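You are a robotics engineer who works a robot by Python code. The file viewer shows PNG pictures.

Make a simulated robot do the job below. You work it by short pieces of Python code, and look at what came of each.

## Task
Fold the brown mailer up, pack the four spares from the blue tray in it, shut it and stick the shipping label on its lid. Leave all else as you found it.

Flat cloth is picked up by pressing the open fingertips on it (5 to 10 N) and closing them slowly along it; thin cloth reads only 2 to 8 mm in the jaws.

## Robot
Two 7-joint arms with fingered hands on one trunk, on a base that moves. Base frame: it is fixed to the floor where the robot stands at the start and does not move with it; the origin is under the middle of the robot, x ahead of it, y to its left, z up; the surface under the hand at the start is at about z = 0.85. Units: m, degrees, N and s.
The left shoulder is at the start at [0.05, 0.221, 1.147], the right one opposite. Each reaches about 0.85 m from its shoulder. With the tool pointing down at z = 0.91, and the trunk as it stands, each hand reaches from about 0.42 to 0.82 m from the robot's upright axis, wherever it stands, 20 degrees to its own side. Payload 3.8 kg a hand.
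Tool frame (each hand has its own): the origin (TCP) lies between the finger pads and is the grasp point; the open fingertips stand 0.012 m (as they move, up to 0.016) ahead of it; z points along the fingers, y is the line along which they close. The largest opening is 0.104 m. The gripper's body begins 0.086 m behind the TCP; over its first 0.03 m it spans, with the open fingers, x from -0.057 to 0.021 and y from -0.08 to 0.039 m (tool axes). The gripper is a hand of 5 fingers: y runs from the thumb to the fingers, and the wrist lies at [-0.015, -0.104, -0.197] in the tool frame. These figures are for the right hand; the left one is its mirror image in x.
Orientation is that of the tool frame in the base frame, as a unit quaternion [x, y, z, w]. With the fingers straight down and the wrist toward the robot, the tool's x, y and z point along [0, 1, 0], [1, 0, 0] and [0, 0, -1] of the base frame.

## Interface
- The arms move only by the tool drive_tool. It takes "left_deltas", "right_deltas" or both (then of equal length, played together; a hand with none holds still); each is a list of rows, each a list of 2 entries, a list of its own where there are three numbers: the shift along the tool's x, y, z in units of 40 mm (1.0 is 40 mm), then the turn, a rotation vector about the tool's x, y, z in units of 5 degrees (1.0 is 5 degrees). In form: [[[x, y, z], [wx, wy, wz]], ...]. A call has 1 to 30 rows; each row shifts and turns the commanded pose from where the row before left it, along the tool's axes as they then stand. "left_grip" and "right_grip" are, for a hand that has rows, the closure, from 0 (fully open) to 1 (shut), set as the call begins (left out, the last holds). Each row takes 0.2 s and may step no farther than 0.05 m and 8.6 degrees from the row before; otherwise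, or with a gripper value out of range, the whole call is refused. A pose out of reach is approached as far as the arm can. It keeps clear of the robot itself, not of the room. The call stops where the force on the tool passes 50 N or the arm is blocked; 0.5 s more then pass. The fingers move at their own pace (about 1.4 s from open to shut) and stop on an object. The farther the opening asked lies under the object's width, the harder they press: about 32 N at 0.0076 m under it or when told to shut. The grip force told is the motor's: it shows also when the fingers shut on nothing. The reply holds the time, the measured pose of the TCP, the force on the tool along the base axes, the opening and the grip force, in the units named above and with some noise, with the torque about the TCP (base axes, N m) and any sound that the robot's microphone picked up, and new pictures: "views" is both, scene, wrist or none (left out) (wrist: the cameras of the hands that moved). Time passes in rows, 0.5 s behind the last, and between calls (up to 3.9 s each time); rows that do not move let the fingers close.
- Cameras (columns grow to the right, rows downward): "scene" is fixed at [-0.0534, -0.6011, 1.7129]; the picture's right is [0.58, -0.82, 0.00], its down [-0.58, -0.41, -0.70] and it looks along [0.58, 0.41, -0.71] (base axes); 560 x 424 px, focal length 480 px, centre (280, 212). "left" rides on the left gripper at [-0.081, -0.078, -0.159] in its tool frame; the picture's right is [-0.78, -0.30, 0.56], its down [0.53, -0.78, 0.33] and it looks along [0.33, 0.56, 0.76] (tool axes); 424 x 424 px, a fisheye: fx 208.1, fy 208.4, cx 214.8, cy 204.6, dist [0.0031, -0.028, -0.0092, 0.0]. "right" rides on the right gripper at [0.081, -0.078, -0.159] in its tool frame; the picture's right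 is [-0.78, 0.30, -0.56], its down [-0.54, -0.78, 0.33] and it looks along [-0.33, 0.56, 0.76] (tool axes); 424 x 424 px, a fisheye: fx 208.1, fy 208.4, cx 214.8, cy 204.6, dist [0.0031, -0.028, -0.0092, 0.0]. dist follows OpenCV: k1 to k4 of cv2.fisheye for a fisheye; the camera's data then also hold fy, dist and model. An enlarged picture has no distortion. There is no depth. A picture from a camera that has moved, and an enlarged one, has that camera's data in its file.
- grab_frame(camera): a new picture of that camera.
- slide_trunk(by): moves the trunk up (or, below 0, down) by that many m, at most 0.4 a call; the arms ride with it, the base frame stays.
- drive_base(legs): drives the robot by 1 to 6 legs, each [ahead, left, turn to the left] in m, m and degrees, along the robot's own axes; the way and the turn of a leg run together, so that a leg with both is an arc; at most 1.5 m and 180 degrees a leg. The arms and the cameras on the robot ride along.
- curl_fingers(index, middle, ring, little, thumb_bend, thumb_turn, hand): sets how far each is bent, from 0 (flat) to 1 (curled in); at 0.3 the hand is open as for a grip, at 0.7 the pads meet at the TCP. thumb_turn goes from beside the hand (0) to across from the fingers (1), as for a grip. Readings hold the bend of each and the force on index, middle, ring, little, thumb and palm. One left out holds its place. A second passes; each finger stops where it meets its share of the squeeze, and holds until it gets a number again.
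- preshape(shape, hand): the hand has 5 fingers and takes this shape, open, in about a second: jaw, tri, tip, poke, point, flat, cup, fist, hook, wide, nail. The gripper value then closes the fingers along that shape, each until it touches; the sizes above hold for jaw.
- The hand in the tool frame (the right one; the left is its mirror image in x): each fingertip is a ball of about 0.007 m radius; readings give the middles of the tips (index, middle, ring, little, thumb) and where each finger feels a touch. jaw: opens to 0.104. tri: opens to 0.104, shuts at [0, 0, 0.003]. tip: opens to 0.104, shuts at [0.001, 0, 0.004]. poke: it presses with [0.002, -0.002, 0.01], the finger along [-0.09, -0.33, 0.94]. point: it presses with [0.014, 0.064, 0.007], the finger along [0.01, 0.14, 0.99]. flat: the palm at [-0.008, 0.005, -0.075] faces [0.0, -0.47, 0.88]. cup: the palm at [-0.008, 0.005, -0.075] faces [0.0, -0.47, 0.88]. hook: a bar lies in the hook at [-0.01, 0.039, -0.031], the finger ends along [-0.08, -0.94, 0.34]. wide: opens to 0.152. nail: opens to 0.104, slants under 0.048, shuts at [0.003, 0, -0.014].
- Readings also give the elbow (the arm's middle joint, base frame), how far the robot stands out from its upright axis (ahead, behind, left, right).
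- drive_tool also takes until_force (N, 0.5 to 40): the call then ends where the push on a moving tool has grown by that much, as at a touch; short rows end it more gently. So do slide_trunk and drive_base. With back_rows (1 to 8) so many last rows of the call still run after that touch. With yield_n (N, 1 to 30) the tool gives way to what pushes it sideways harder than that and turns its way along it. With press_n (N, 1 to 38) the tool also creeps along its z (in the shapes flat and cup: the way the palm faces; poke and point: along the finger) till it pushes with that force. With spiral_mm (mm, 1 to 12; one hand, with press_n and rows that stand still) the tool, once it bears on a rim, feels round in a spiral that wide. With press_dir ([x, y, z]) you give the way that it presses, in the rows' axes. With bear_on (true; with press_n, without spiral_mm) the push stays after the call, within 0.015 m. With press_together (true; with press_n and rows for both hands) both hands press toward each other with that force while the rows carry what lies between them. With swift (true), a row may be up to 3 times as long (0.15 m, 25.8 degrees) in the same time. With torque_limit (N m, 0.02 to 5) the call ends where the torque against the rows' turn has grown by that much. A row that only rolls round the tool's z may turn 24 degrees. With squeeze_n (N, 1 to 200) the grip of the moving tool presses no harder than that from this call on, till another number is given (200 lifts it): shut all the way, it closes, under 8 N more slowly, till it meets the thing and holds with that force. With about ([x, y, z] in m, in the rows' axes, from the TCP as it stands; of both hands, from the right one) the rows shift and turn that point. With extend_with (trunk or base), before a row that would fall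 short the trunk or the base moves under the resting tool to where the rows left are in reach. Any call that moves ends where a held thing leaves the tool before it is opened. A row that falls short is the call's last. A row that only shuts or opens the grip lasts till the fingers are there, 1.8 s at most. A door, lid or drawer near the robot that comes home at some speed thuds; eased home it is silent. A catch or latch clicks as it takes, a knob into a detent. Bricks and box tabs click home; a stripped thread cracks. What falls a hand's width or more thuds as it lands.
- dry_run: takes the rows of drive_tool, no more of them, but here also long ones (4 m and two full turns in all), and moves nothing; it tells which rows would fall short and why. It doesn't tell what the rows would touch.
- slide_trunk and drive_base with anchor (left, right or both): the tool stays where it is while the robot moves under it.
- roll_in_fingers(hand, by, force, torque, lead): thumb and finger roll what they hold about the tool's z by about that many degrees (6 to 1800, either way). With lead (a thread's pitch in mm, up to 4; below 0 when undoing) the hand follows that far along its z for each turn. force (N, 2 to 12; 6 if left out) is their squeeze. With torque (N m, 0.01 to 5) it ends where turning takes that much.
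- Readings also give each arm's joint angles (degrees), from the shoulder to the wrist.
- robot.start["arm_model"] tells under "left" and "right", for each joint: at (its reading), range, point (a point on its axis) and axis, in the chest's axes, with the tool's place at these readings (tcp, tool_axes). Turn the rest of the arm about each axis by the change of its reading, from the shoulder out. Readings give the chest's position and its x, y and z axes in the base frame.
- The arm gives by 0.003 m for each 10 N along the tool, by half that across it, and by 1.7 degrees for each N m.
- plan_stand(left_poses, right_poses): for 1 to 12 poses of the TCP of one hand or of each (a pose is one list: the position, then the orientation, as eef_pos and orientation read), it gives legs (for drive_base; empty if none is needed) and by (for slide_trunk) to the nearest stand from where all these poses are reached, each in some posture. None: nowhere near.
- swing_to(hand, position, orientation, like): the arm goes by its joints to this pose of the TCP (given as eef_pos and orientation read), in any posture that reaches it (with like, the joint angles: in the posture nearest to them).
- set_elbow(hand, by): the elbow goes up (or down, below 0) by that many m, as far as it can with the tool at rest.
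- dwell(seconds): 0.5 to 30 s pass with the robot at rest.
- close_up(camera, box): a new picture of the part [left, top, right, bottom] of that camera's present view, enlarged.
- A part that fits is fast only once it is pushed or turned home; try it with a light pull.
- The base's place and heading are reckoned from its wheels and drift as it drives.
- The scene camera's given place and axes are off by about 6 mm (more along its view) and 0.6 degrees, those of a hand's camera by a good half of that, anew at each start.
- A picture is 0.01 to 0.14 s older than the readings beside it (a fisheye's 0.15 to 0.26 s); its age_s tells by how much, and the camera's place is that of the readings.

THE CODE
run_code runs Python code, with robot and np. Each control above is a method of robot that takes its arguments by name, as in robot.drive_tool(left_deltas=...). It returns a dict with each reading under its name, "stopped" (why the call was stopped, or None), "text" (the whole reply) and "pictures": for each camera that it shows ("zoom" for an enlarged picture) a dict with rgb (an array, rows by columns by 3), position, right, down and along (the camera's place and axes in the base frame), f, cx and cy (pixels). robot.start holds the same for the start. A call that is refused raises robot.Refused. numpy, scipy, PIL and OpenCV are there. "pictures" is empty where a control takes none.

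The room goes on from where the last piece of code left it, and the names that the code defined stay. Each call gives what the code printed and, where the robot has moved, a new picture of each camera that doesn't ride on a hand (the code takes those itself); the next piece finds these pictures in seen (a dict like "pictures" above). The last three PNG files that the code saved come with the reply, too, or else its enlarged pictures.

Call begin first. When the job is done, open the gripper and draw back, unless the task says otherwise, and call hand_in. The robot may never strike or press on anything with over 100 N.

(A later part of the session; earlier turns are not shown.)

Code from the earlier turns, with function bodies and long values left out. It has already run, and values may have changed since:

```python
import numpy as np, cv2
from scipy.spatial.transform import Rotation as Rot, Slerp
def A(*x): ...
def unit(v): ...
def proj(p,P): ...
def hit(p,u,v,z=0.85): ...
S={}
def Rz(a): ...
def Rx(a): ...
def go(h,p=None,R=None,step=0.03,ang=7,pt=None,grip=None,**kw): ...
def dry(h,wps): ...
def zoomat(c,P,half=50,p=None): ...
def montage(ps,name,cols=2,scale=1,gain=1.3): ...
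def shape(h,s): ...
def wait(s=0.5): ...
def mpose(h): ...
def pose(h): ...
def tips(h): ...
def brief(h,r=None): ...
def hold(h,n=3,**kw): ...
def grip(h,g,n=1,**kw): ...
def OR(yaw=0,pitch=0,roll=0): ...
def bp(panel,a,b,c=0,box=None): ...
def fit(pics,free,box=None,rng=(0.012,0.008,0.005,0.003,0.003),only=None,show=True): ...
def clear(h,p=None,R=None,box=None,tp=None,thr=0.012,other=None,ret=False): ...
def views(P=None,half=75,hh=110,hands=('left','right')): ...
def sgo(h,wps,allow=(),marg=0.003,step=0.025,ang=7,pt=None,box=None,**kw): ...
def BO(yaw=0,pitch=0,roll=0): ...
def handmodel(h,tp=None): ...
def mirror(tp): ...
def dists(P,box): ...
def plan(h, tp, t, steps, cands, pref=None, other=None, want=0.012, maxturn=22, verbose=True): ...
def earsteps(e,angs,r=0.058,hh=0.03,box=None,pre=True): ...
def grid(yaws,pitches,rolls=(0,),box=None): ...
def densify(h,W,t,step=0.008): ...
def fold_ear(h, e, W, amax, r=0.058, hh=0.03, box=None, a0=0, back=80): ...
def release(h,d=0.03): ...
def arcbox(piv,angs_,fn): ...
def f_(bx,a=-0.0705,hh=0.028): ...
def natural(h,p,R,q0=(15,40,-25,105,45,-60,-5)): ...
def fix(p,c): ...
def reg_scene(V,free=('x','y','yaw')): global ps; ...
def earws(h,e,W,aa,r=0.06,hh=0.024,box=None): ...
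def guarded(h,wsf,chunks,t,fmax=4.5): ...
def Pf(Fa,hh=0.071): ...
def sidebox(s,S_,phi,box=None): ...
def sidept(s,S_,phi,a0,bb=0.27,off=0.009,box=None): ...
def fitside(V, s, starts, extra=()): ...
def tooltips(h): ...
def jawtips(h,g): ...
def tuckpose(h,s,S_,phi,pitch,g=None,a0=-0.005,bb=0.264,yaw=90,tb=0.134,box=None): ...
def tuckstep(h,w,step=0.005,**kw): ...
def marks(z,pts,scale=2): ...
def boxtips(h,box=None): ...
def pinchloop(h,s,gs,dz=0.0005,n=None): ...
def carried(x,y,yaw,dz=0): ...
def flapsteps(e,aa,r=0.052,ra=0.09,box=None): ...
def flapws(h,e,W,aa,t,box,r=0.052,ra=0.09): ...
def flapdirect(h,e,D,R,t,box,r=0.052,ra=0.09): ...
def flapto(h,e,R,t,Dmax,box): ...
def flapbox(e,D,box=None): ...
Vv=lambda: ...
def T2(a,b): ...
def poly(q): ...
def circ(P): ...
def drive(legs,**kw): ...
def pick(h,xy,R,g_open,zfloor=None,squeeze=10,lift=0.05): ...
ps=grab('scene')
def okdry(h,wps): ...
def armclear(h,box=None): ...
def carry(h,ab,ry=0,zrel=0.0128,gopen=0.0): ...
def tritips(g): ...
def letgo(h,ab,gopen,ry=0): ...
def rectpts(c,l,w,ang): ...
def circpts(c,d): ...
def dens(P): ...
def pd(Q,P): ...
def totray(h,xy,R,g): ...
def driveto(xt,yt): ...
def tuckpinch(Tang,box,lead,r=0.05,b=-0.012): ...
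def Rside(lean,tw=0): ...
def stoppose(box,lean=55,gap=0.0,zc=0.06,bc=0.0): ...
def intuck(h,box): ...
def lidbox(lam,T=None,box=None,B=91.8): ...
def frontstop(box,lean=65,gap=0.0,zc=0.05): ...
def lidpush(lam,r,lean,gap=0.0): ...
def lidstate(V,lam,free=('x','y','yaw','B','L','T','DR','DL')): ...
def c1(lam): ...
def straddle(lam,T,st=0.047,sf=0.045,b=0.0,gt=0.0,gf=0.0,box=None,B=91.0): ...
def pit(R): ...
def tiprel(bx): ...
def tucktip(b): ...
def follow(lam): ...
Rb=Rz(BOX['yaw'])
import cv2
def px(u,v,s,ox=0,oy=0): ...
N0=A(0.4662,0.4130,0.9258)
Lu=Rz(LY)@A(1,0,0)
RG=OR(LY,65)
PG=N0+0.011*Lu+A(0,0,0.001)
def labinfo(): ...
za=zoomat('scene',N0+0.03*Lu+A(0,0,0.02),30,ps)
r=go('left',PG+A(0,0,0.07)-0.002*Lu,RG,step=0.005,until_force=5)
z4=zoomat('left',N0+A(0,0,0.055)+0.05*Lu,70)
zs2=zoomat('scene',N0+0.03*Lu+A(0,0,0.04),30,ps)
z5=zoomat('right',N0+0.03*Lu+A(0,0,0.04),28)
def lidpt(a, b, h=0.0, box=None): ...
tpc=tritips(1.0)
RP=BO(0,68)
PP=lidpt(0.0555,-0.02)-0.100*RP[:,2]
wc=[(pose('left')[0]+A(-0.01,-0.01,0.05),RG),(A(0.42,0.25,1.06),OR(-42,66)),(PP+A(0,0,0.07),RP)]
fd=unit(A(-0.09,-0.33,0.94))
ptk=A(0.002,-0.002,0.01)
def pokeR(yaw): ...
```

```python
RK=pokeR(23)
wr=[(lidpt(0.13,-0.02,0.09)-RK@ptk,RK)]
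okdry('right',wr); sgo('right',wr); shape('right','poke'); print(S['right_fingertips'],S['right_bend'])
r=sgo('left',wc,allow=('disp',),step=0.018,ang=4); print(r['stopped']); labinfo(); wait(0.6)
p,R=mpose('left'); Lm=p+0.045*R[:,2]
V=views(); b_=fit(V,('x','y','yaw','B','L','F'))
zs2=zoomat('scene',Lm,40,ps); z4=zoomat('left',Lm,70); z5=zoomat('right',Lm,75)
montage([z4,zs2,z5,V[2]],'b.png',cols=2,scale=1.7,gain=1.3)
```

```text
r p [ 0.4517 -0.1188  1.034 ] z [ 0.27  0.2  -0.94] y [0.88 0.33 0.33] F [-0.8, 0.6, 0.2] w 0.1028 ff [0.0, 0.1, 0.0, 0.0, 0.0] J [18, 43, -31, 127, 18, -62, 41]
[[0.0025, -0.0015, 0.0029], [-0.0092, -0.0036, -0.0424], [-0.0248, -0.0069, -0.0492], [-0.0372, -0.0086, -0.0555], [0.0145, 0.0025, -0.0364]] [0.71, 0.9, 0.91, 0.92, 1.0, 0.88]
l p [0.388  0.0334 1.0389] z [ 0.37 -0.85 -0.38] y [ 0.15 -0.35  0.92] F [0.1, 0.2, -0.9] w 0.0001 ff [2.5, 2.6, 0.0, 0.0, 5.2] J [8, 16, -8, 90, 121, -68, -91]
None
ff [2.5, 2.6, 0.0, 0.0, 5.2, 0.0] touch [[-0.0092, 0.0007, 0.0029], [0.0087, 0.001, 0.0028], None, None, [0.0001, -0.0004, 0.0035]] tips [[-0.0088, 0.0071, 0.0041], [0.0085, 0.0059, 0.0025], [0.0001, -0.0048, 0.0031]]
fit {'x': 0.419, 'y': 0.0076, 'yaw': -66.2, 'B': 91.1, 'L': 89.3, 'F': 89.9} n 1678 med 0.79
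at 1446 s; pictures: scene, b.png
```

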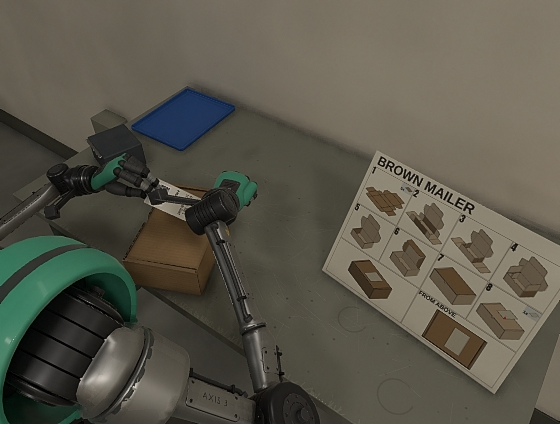

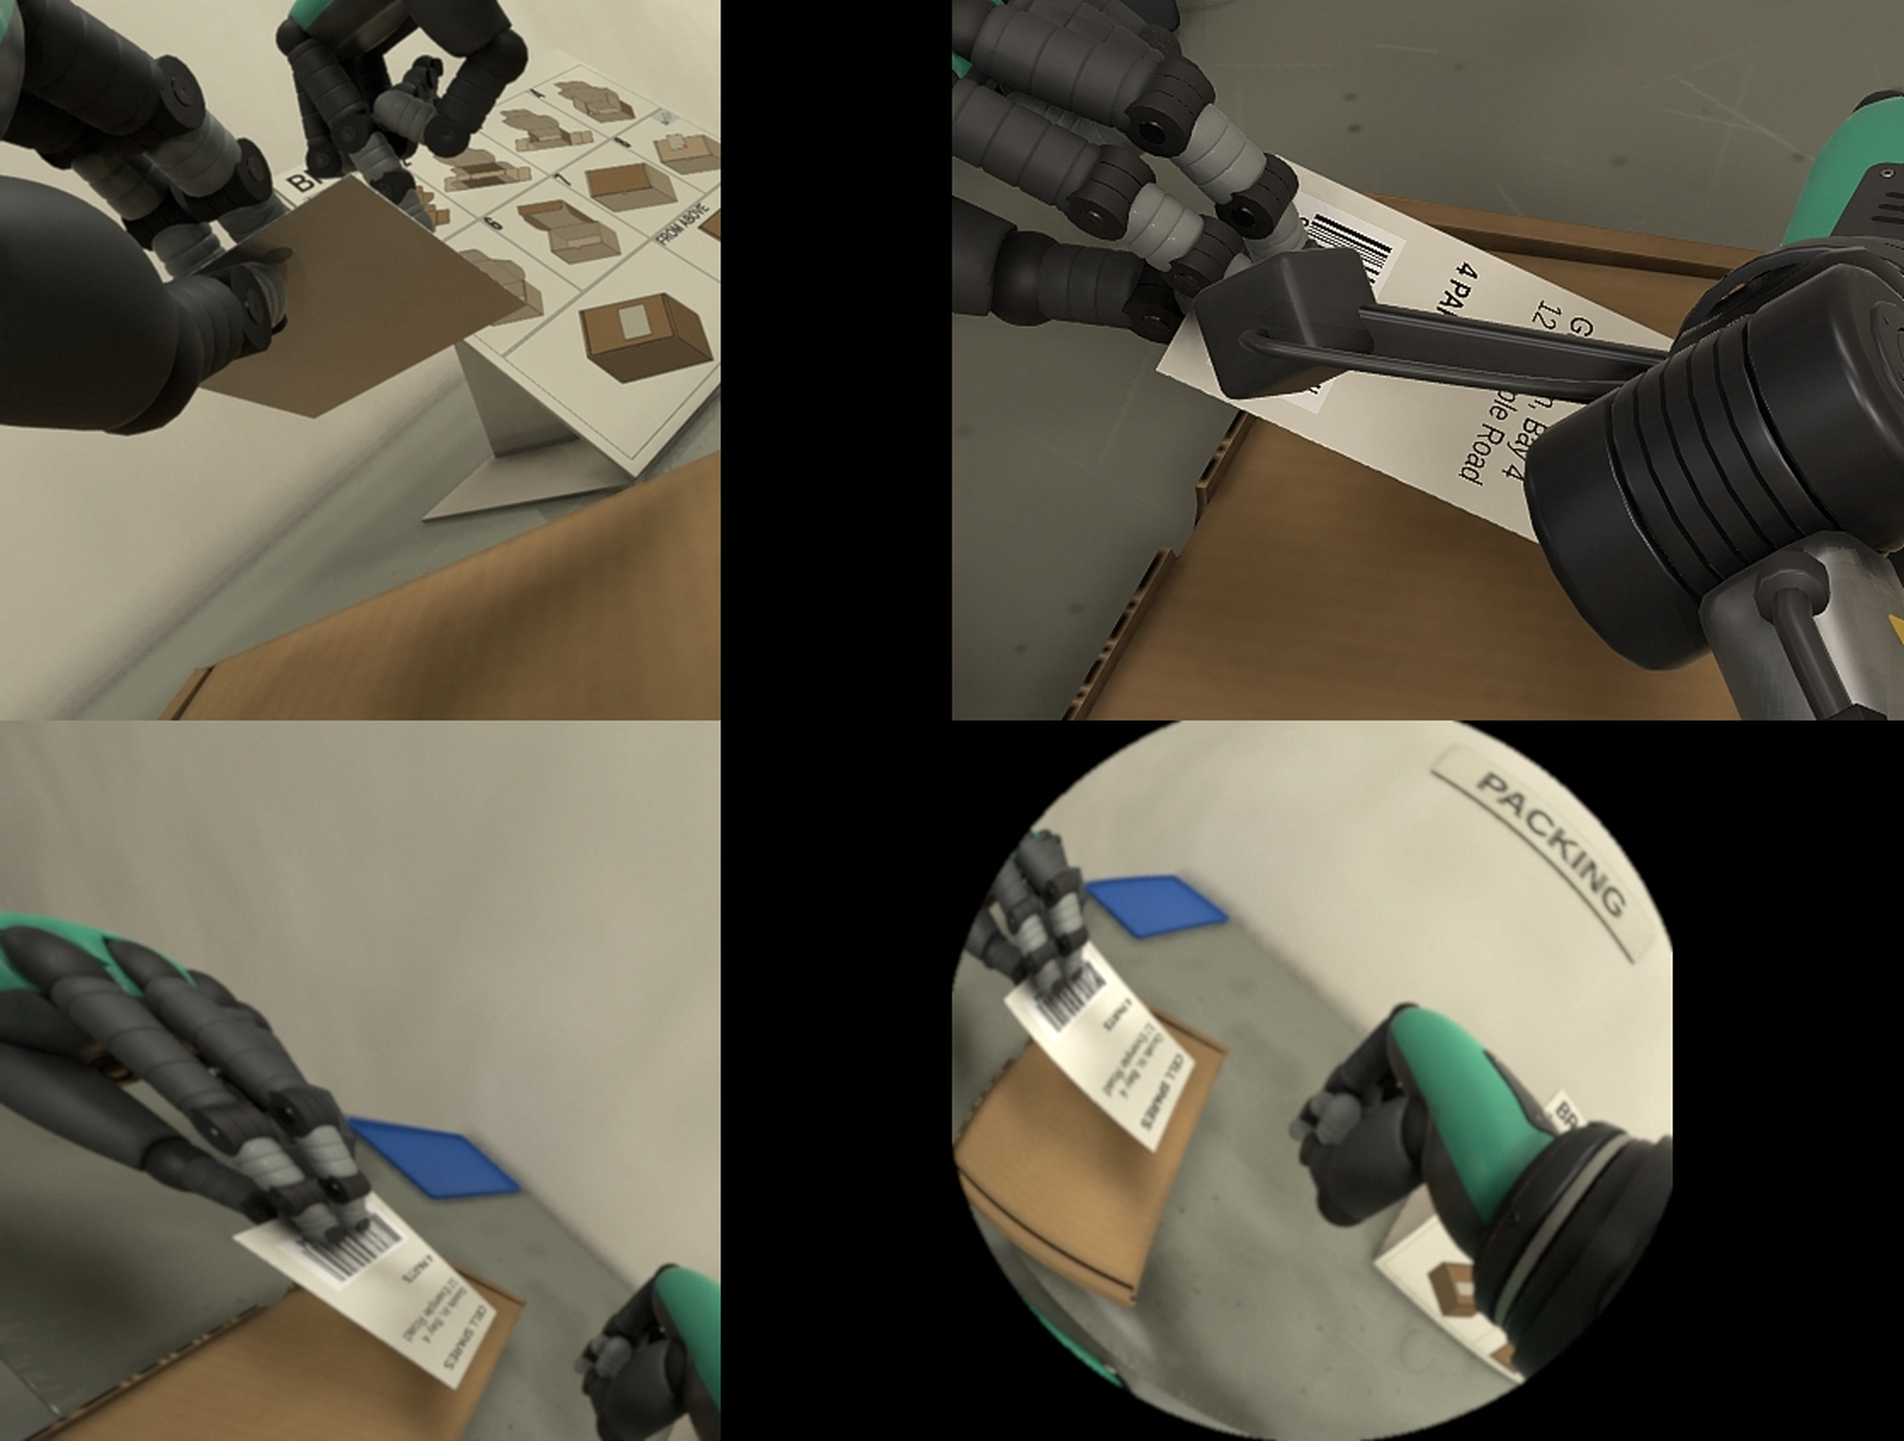

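```python
from scipy.optimize import least_squares
LL,LW=0.112,0.0745
CN={'NR':A(0,-LW/2,0),'NL':A(0,LW/2,0),'FR':A(LL,-LW/2,0),'FL':A(LL,LW/2,0)}
def labfit(ob,P0,R0):
    def f(x):
        R=R0@Rot.from_rotvec(x[3:]).as_matrix(); e=[]
        for z,k,u,v in ob:
            P=P0+x[:3]+R@CN[k]; q=np.ravel(proj(z,P))[:2]; s=np.linalg.norm(A(*z['position'])-P)/z['f']
            e+=list((q-[u,v])*s*1000)
        return np.array(e)
    s=least_squares(f,np.zeros(6),x_scale=[.001]*3+[.01]*3); print('res mm',s.fun.round(1))
    return P0+s.x[:3],R0@Rot.from_rotvec(s.x[3:]).as_matrix()
pc,Rc=pose('left')
R0=np.c_[Rc[:,2],Rc[:,0],Rc[:,1]]
ob=[(z4,'NR',*px(351,173,1.7)),(z4,'FR',*px(530,304,1.7)),(z4,'FL',*px(314,418,1.7)),
    (z5,'NR',*px(232,1236,1.7,0,721)),(z5,'FR',*px(456,1389,1.7,0,721)),(z5,'FL',*px(497,1312,1.7,0,721)),(z5,'NL',*px(370,1194,1.7,0,721)),
    (zs2,'NR',*px(1156,370,1.7,952))]
Pl,Rl=labfit(ob,pc-0.011*Rc[:,2],R0)
print('in tool',(Rc.T@(Pl-pc)).round(4),np.degrees(Rot.from_matrix(R0.T@Rl).as_rotvec()).round(1))
for k in CN: print(k,((Pl+Rl@CN[k]-bp('floor',0,0,0))@Rb).round(4))
Pl2,Rl2=labfit(ob[:3],pc-0.011*Rc[:,2],R0)
print('left only',(Rc.T@(Pl2-pc)).round(4),np.degrees(Rot.from_matrix(R0.T@Rl2).as_rotvec()).round(1))
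```

```text
res mm [-0.9  2.8 -0.9 -1.   1.6 -0.   1.3  1.1  0.3  1.9  1.   2.7 -3.1 -4.3  1.  -1.3]
in tool [ 0.0039 -0.0005 -0.0041] [-1.7  2.1 -0. ]
NR [-0.0409 -0.0531  0.1893]
NL [-0.0418  0.0213  0.1873]
FR [ 0.0612 -0.0531  0.1432]
FL [0.0603 0.0214 0.1412]
res mm [0. 0. 0. 0. 0. 0.]
left only [ 0.0007  0.0003 -0.0086] [-0.6  3.3  1.1]
at 1446 s; pictures: none, as the robot has not moved
```

```python
wr=[(lidpt(0.22,0.0,0.07)-RK@ptk,RK)]
okdry('right',wr); sgo('right',wr)
RP=BO(0,70); tl=np.radians(20+3)
PP=lidpt(0.0555,-0.02)+Rb@A(-0.102*np.cos(tl),0,0.102*np.sin(tl))
print(PP,clear('left',PP,RP,tp=tpc,thr=0.02))
r=go('left',PP+A(0,0,0.007),RP,step=0.008,until_force=3); labinfo(); wait(0.6)
V=views(); b_=fit(V,('x','y','yaw','B','L','F'))
Lm=lidpt(0,-0.02,0.01)
zs2=zoomat('scene',Lm,50,ps); z4=zoomat('left',Lm,70); z5=zoomat('right',Lm,80)
tg=[lidpt(a,b) for a in (-0.056,0.056) for b in (-0.057,0.017)]
montage([z4,zs2,z5,V[2]],'b.png',cols=2,scale=1.7,gain=1.3)
```

```text
r p [ 0.5077 -0.1954  1.0142] z [ 0.27  0.21 -0.94] y [0.88 0.34 0.33] F [-1.0, -0.4, -0.2] w 0.0 ff [0.0, 0.0, 0.1, 0.1, 0.0] J [17, 52, -25, 116, 32, -48, 32]
[0.3854 0.0379 0.9725] 
l p [0.3873 0.0383 0.9785] z [ 0.37 -0.86 -0.34] y [ 0.14 -0.31  0.94] F [-0.9, 0.0, 0.1] w 0.0001 ff [2.4, 2.7, 0.0, 0.0, 5.1] J [8, 12, -7, 77, 123, -75, -103]
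ff [2.4, 2.7, 0.0, 0.0, 5.1, 0.1] touch [[-0.0088, 0.0004, 0.0029], [0.0085, 0.001, 0.0031], None, None, [-0.0003, 0.0003, 0.0028]] tips [[-0.0088, 0.0071, 0.0041], [0.0085, 0.0059, 0.0025], [0.0001, -0.0048, 0.0031]]
fit {'x': 0.4182, 'y': 0.0082, 'yaw': -66.5, 'B': 90.5, 'L': 88.9, 'F': 89.4} n 1846 med 0.78
at 1451 s; pictures: scene, b.png
```

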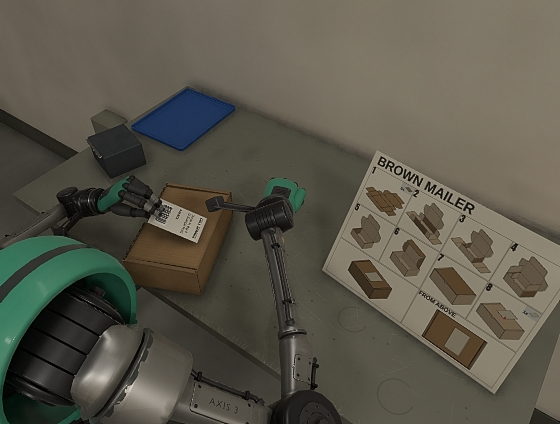

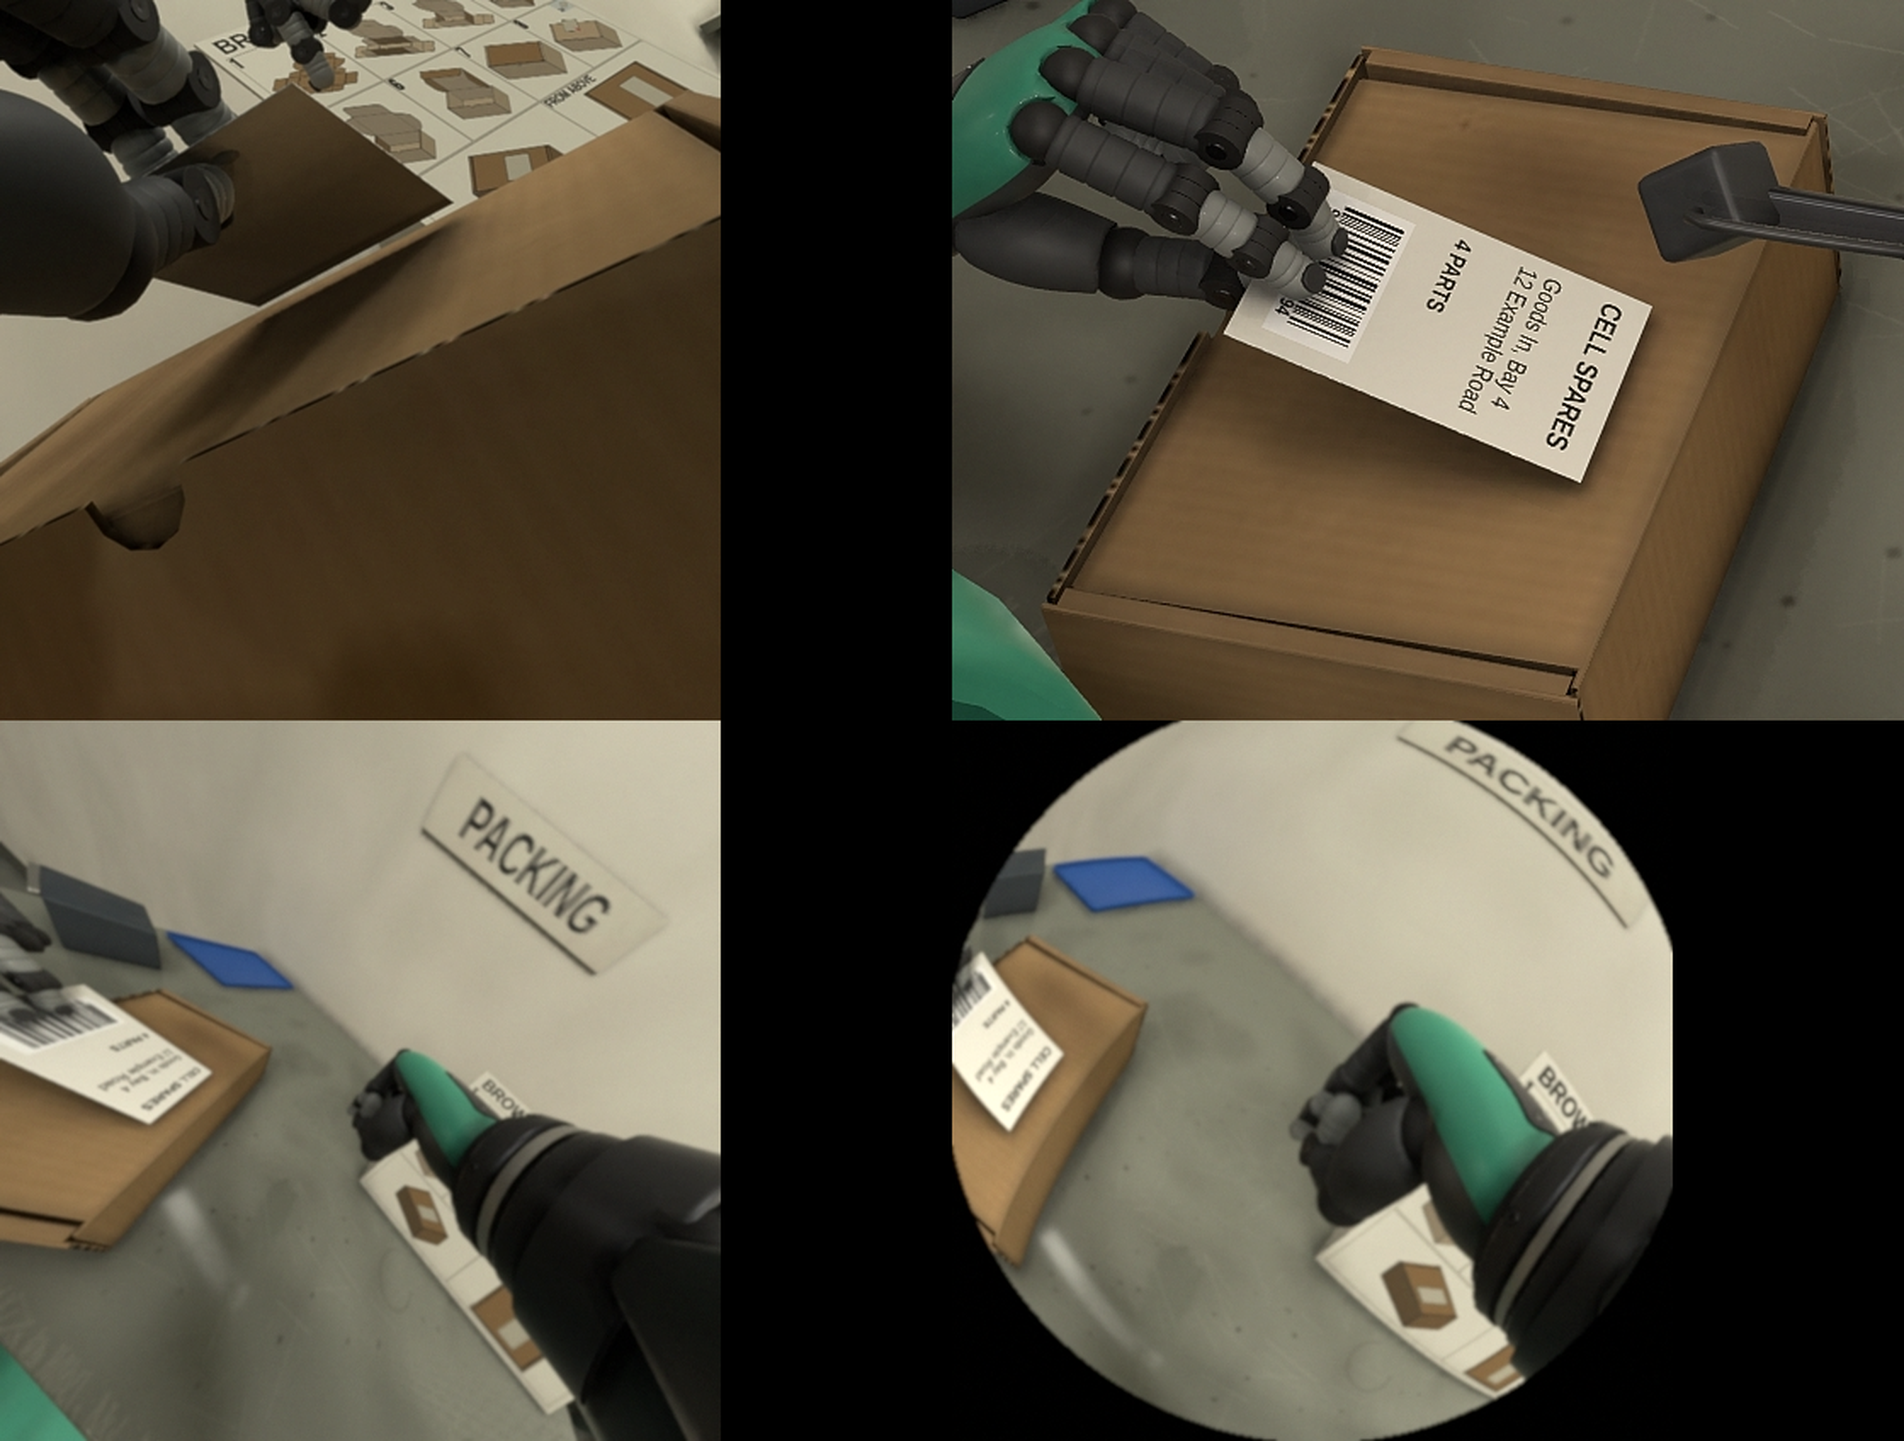

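```python
pc,Rc=pose('left'); R0=np.c_[Rc[:,2],Rc[:,0],Rc[:,1]]
ob=[(z4,'NR',*px(292,83,1.7)),(z4,'FR',*px(453,202,1.7)),(z4,'FL',*px(258,306,1.7)),
    (zs2,'NR',*px(1224,333,1.7,952)),(zs2,'FR',*px(1580,483,1.7,952)),(zs2,'FL',*px(1652,306,1.7,952)),(zs2,'NL',*px(1314,161,1.7,952))]
Pl,Rl=labfit(ob,pc-0.011*Rc[:,2],R0)
print('in tool',(Rc.T@(Pl-pc)).round(4),np.degrees(Rot.from_matrix(R0.T@Rl).as_rotvec()).round(1))
O=bp('floor',0,0,0)
for k in CN: print(k,((Pl+Rl@CN[k]-O)@Rb).round(4))
# box rim corners seen by the same camera
for nm_,(u,v) in {'frontR':(1043,605),'backR':(1578,699),'backL':(1826,114),'frontL':(1362,47)}.items():
    print(nm_,((hit(zs2,*px(u,v,1.7,952),z=0.8525+0.0805)-O)@Rb).round(4))
for k,(u,v) in {'FR':(1580,483),'FL':(1652,306)}.items():
    print(k,((hit(zs2,*px(u,v,1.7,952),z=(Pl+Rl@CN[k])[2])-O)@Rb).round(4))
```

```text
res mm [ 1.  -0.   0.2  0.2  0.2  0.   0.1 -0.5 -0.6 -0.9 -0.2 -0.1  0.6  0.1]
in tool [ 0.0014  0.0007 -0.007 ] [-1.1  3.1  1.7]
NR [-0.0447 -0.0553  0.13  ]
NL [-0.0472  0.0192  0.1295]
FR [ 0.0583 -0.0521  0.0861]
FL [0.0558 0.0224 0.0855]
frontR [-0.0799 -0.1278  0.0805]
backR [ 0.084  -0.1259  0.0805]
backL [0.0816 0.1246 0.0805]
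frontL [-0.0827  0.1219  0.0805]
FR [ 0.0592 -0.053   0.0861]
FL [0.056  0.0223 0.0855]
at 1451 s; pictures: none, as the robot has not moved
```

```python
far=Pl+Rl@A(LL,0,0)
Rn=Rz(-1.1)@Rc; pn=far+Rz(-1.1)@(pc-far)+Rb@A(-0.0005,-0.006,0)
go('left',pn,Rn,step=0.004)
go('left',pn+A(0,0,-0.006),Rn,step=0.002,until_force=3)
pn2=pn+Rb@A(-0.002,0,-0.011)
go('left',pn2,Rn,step=0.002,until_force=3); labinfo(); wait(0.5)
zs2=zoomat('scene',Lm,50,ps); z4=zoomat('left',Lm,70)
PK=lidpt(0.043,-0.021)
wr=[(PK+A(0,0,0.07)+Rb@A(0.04,0,0)-RK@ptk,RK),(PK+A(0,0,0.025)-RK@ptk,RK)]
okdry('right',wr); print(clear('right',*wr[1],other=(pn2,Rn,tpc),thr=0.02)); sgo('right',wr,step=0.015); wait(0.5)
z5=zoomat('right',Lm,60); z6=zoomat('left',Lm,70)
montage([z4,zs2,z5,z6],'b.png',cols=2,scale=1.7,gain=1.3)
```

```text
l p [0.3821 0.0372 0.98  ] z [ 0.36 -0.87 -0.35] y [ 0.13 -0.32  0.94] F [0.0, -0.1, -0.2] w 0.0001 ff [2.5, 2.7, 0.0, 0.0, 5.2] J [8, 12, -8, 77, 123, -76, -102]
l p [0.3812 0.0367 0.9729] z [ 0.35 -0.87 -0.34] y [ 0.13 -0.32  0.94] F [-0.8, 0.1, 0.1] w 0.0001 ff [2.7, 2.6, 0.0, 0.1, 5.3] J [9, 12, -8, 75, 123, -77, -103]
l p [0.3818 0.0411 0.9674] z [ 0.35 -0.87 -0.34] y [ 0.13 -0.32  0.94] F [0.2, -0.6, -0.4] w 0.0001 ff [2.8, 2.6, 0.0, 0.1, 5.3] J [9, 12, -8, 74, 123, -78, -104]
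ff [2.8, 2.6, 0.0, 0.1, 5.3, 0.0] touch [[-0.009, 0.0011, 0.0028], [0.0081, 0.0014, 0.0036], None, None, [0.0, -0.0005, 0.0028]] tips [[-0.0084, 0.0063, 0.0032], [0.0085, 0.0059, 0.0025], [0.0001, -0.0048, 0.0031]]

r p [ 0.4164 -0.0397  0.9681] z [ 0.27  0.21 -0.94] y [0.88 0.35 0.33] F [-0.1, 0.0, -0.6] w 0.0 ff [0.0, 0.1, 0.0, 0.1, 0.1] J [14, 30, -42, 120, -1, -60, 45]
at 1458 s; pictures: scene, b.png
```

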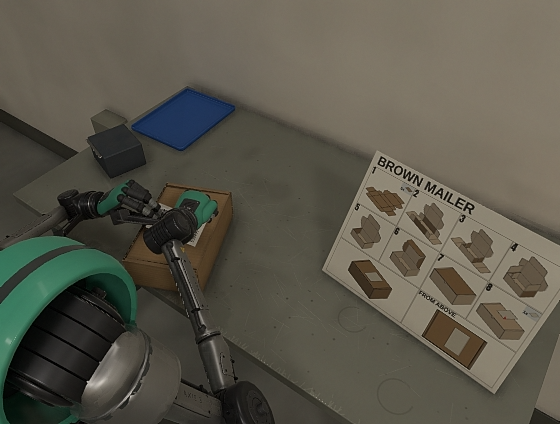

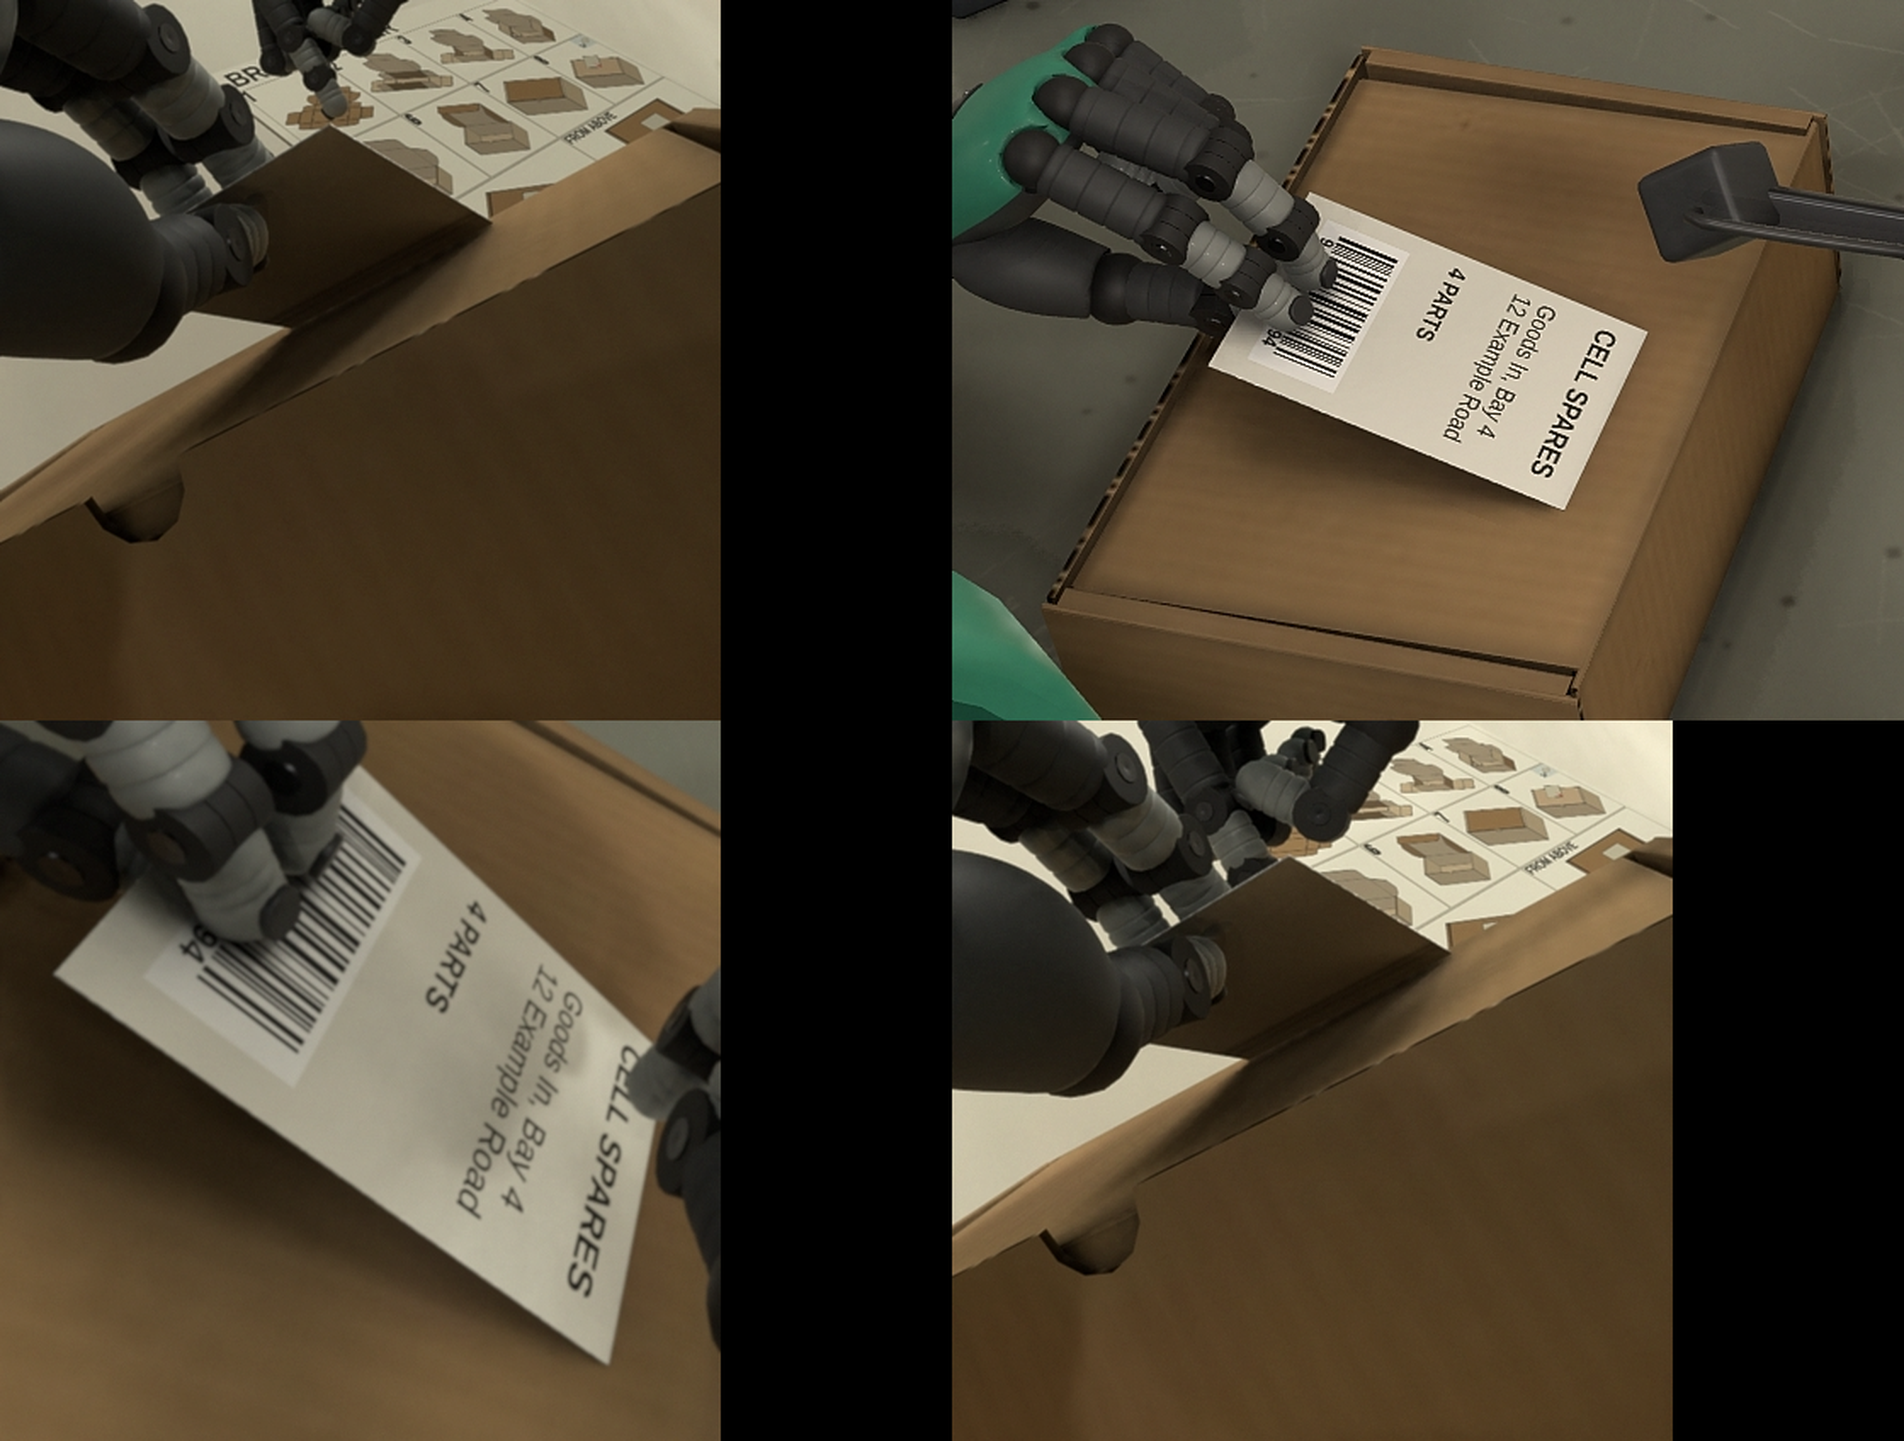

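```python
rim=np.float32([px(1043,605,1.7,952),px(1578,699,1.7,952),px(1826,114,1.7,952),px(1362,47,1.7,952)])
Hs=cv2.getPerspectiveTransform(rim,np.float32([[-0.082,-0.1255],[0.082,-0.1255],[0.082,0.1255],[-0.082,0.1255]]))
q=cv2.perspectiveTransform(np.float32([[px(1564,510,1.7,952),px(1648,332,1.7,952)]]),Hs)[0]
print(q.round(4),q.mean(0).round(4),np.degrees(np.arctan2(q[0,0]-q[1,0],q[1,1]-q[0,1])))
```

```text
[[ 0.0546 -0.0587]
 [ 0.0558  0.0169]] [ 0.0552 -0.0209] -0.95642334
at 1458 s; pictures: none, as the robot has not moved
```

```python
r=go('right',PK+A(0,0,0.003)-RK@ptk,RK,step=0.003,until_force=1.5); print(r['stopped'])
r=hold('right',8,press_n=2.0,bear_on=True); print(S['right_mean force'],S['right_finger forces'],S.get('right_still pressing with'))
print(((tips('right')[0]-O)@Rb).round(4)); labinfo()
grip('left',0.86,4); labinfo(); brief('right'); print(((tips('right')[0]-O)@Rb).round(4)); print(boxtips('left'))
z5=zoomat('right',Lm,75); z6=zoomat('left',Lm,70)
montage([z5,z6],'b.png',cols=2,scale=1.9,gain=1.5)
```

```text
>> stopped in row 8 (right hand): the force on the tool changed by as much as was asked; the commanded pose now lies on the row's line, as far along as the tool got
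r p [ 0.4152 -0.0391  0.9481] z [ 0.27  0.21 -0.94] y [0.88 0.34 0.33] F [0.0, -0.1, 0.4] w 0.0 ff [0.5, 0.0, 0.0, 0.0, 0.0] J [12, 30, -43, 118, -3, -58, 46]
stopped in row 8 (right hand): the force on the tool changed by as much as was asked; the commanded pose now lies on the row's line, as far along as the tool got
r p [ 0.4147 -0.0387  0.9481] z [ 0.27  0.21 -0.94] y [0.88 0.35 0.33] F [0.1, 0.2, 2.0] w 0.0 ff [1.5, 0.0, 0.1, 0.0, 0.0] J [12, 29, -43, 118, -3, -58, 46]
[-0.08, -0.64, 1.97] [1.5, 0.0, 0.1, 0.0, 0.0, 0.0] 2
[ 0.0404 -0.0197  0.0936]
ff [3.4, 2.0, 0.0, 0.0, 5.7, 0.1] touch [[-0.0094, 0.0009, 0.0027], [0.0091, 0.0013, 0.0032], None, None, [0.0006, -0.0002, 0.0027]] tips [[-0.0084, 0.0063, 0.0032], [0.0089, 0.0063, 0.0028], [0.0001, -0.0048, 0.0031]]
l p [0.3806 0.0397 0.967 ] z [ 0.35 -0.87 -0.34] y [ 0.13 -0.32  0.94] F [-0.2, 1.5, -0.5] w 0.0162 ff [0.1, 0.1, 0.0, 0.0, 0.4] J [9, 12, -8, 74, 123, -77, -104]
ff [0.1, 0.1, 0.0, 0.0, 0.4, 0.0] touch [None, None, None, None, [0.0002, -0.0078, 0.0023]] tips [[-0.0085, 0.0141, 0.0041], [0.0093, 0.0139, 0.004], [0.0003, -0.0158, 0.0025]]
r p [ 0.4147 -0.0389  0.9466] z [ 0.27  0.21 -0.94] y [0.88 0.34 0.33] F [-0.3, -0.6, 2.4] w 0.0 ff [2.2, 0.1, 0.1, 0.0, 0.0] J [12, 29, -43, 118, -3, -57, 46]
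[ 0.0401 -0.0216  0.092 ]
[[-0.0347 -0.0324  0.1263]
 [-0.0344 -0.0146  0.1262]
 [-0.0962  0.0023  0.1264]
 [-0.1037  0.0138  0.1272]
 [-0.0463 -0.0233  0.0988]]
at 1465 s; pictures: scene, b.png
```

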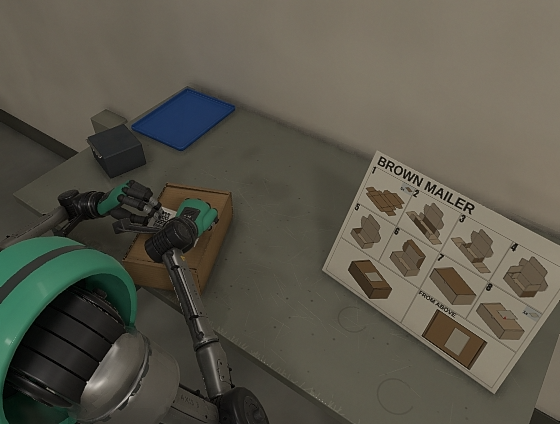

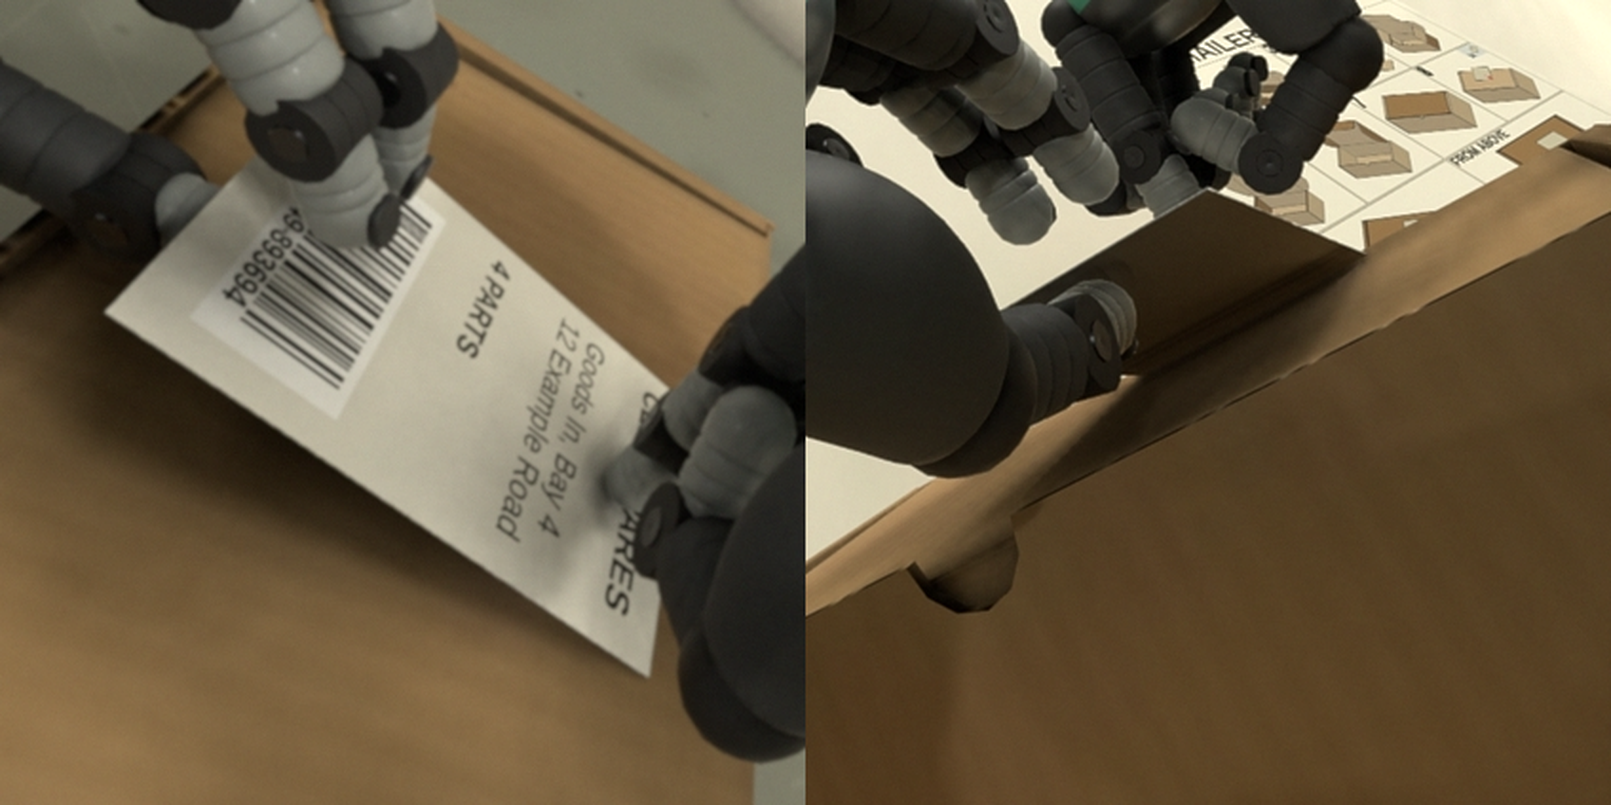

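```python
p,R=pose('left')
r=go('left',p+Rb@A(-0.03,0,0.0),R,step=0.003,until_force=4); print(r['stopped']); labinfo(); wait(1.0); brief('right'); print(((tips('right')[0]-O)@Rb).round(4))
z5=zoomat('right',Lm,75); z6=zoomat('left',Lm,70)
montage([z5,z6],'b.png',cols=2,scale=1.9,gain=1.5)
```

```text
l p [0.3698 0.0673 0.9672] z [ 0.35 -0.87 -0.34] y [ 0.13 -0.32  0.94] F [0.1, -0.3, -0.1] w 0.0147 ff [0.1, 0.0, 0.1, 0.0, 0.1] J [8, 15, -5, 75, 124, -80, -103]
None
ff [0.1, 0.0, 0.1, 0.0, 0.1, 0.0] touch [None, None, None, None, [0.0002, -0.0078, 0.0023]] tips [[-0.0085, 0.0141, 0.0041], [0.0093, 0.0139, 0.004], [-0.0003, -0.0147, 0.0033]]
r p [ 0.4161 -0.04    0.9425] z [ 0.27  0.21 -0.94] y [0.88 0.35 0.33] F [0.6, 1.4, 1.6] w 0.0 ff [1.0, 0.0, 0.0, 0.1, 0.1] J [12, 29, -43, 118, -4, -56, 46]
[ 0.0416 -0.0208  0.0879]
at 1469 s; pictures: scene, b.png
```

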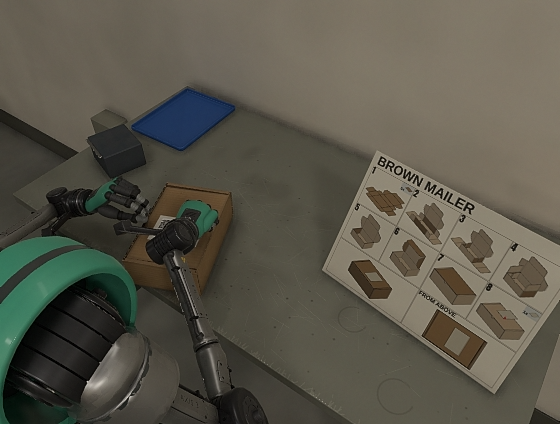

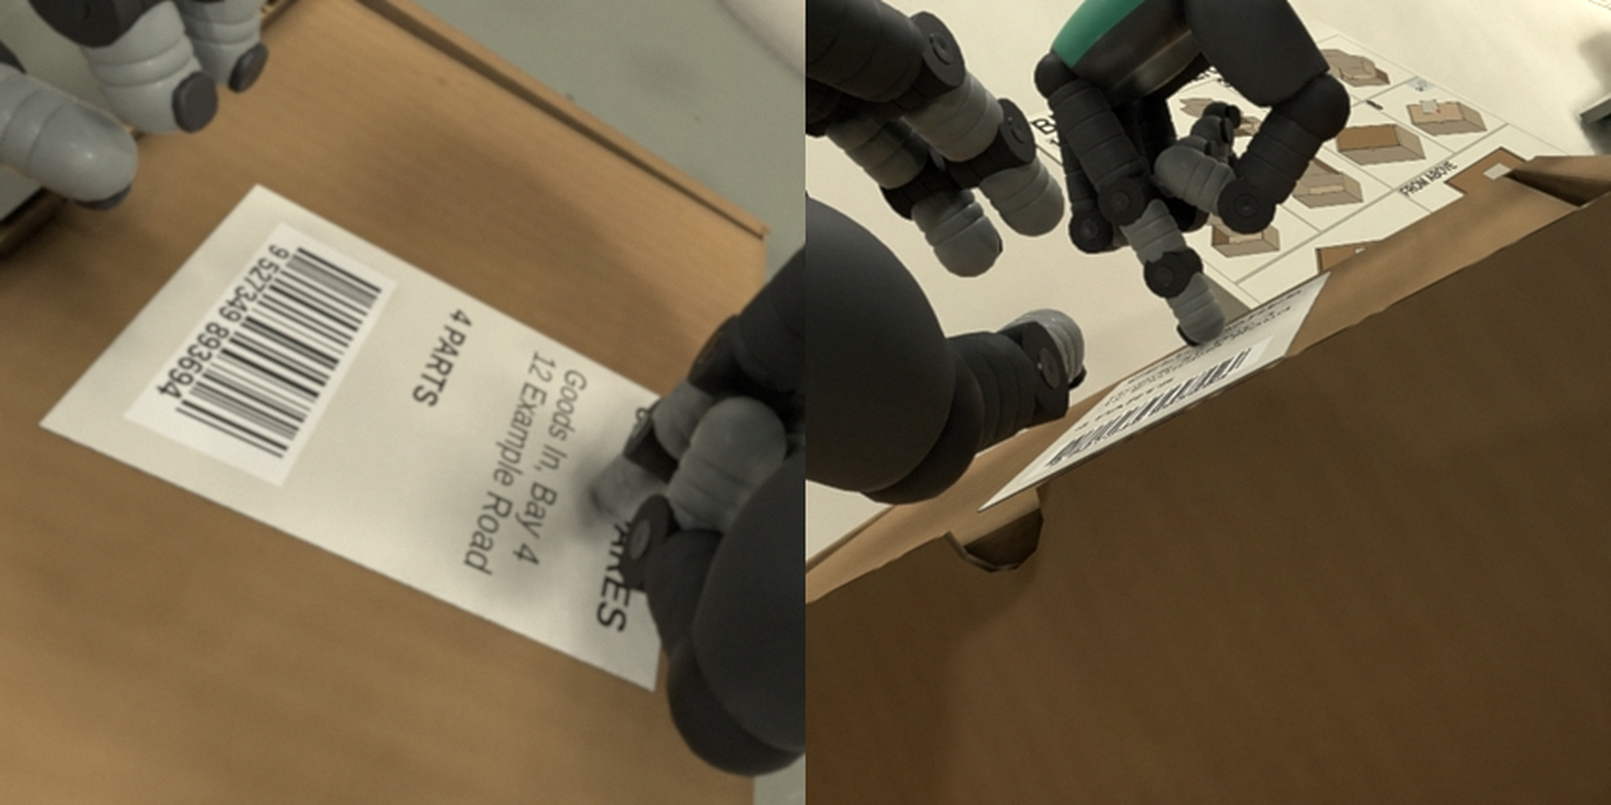

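```python
p,R=pose('left')
wlk=[(p+Rb@A(-0.03,0,0.03),R),(bp('floor',-0.13,0.03,0.17),BO(0,40))]
okdry('left',wlk); sgo('left',wlk,step=0.015)
release('right',0.03)
wr=[(lidpt(0.05,-0.02,0.06)-RK@ptk,RK),(lidpt(0.22,0.0,0.07)-RK@ptk,RK)]
okdry('right',wr); sgo('right',wr); wait(0.5)
zs2=zoomat('scene',Lm,50,ps); z6=zoomat('left',Lm,80)
montage([zs2,z6],'b.png',cols=2,scale=1.7,gain=1.3)
```

```text
l p [0.3976 0.1406 1.0246] z [ 0.25 -0.59 -0.77] y [ 0.3  -0.7   0.64] F [-0.3, 0.7, -0.2] w 0.0147 ff [0.0, 0.1, 0.0, 0.0, 0.1] J [17, 35, -10, 92, 108, -71, -73]
r p [ 0.5042 -0.1924  1.0142] z [ 0.28  0.21 -0.94] y [0.88 0.34 0.34] F [0.8, -0.6, 0.1] w 0.0 ff [0.0, 0.1, 0.0, 0.0, 0.0] J [16, 52, -25, 116, 32, -48, 33]
at 1477 s; pictures: scene, b.png
```

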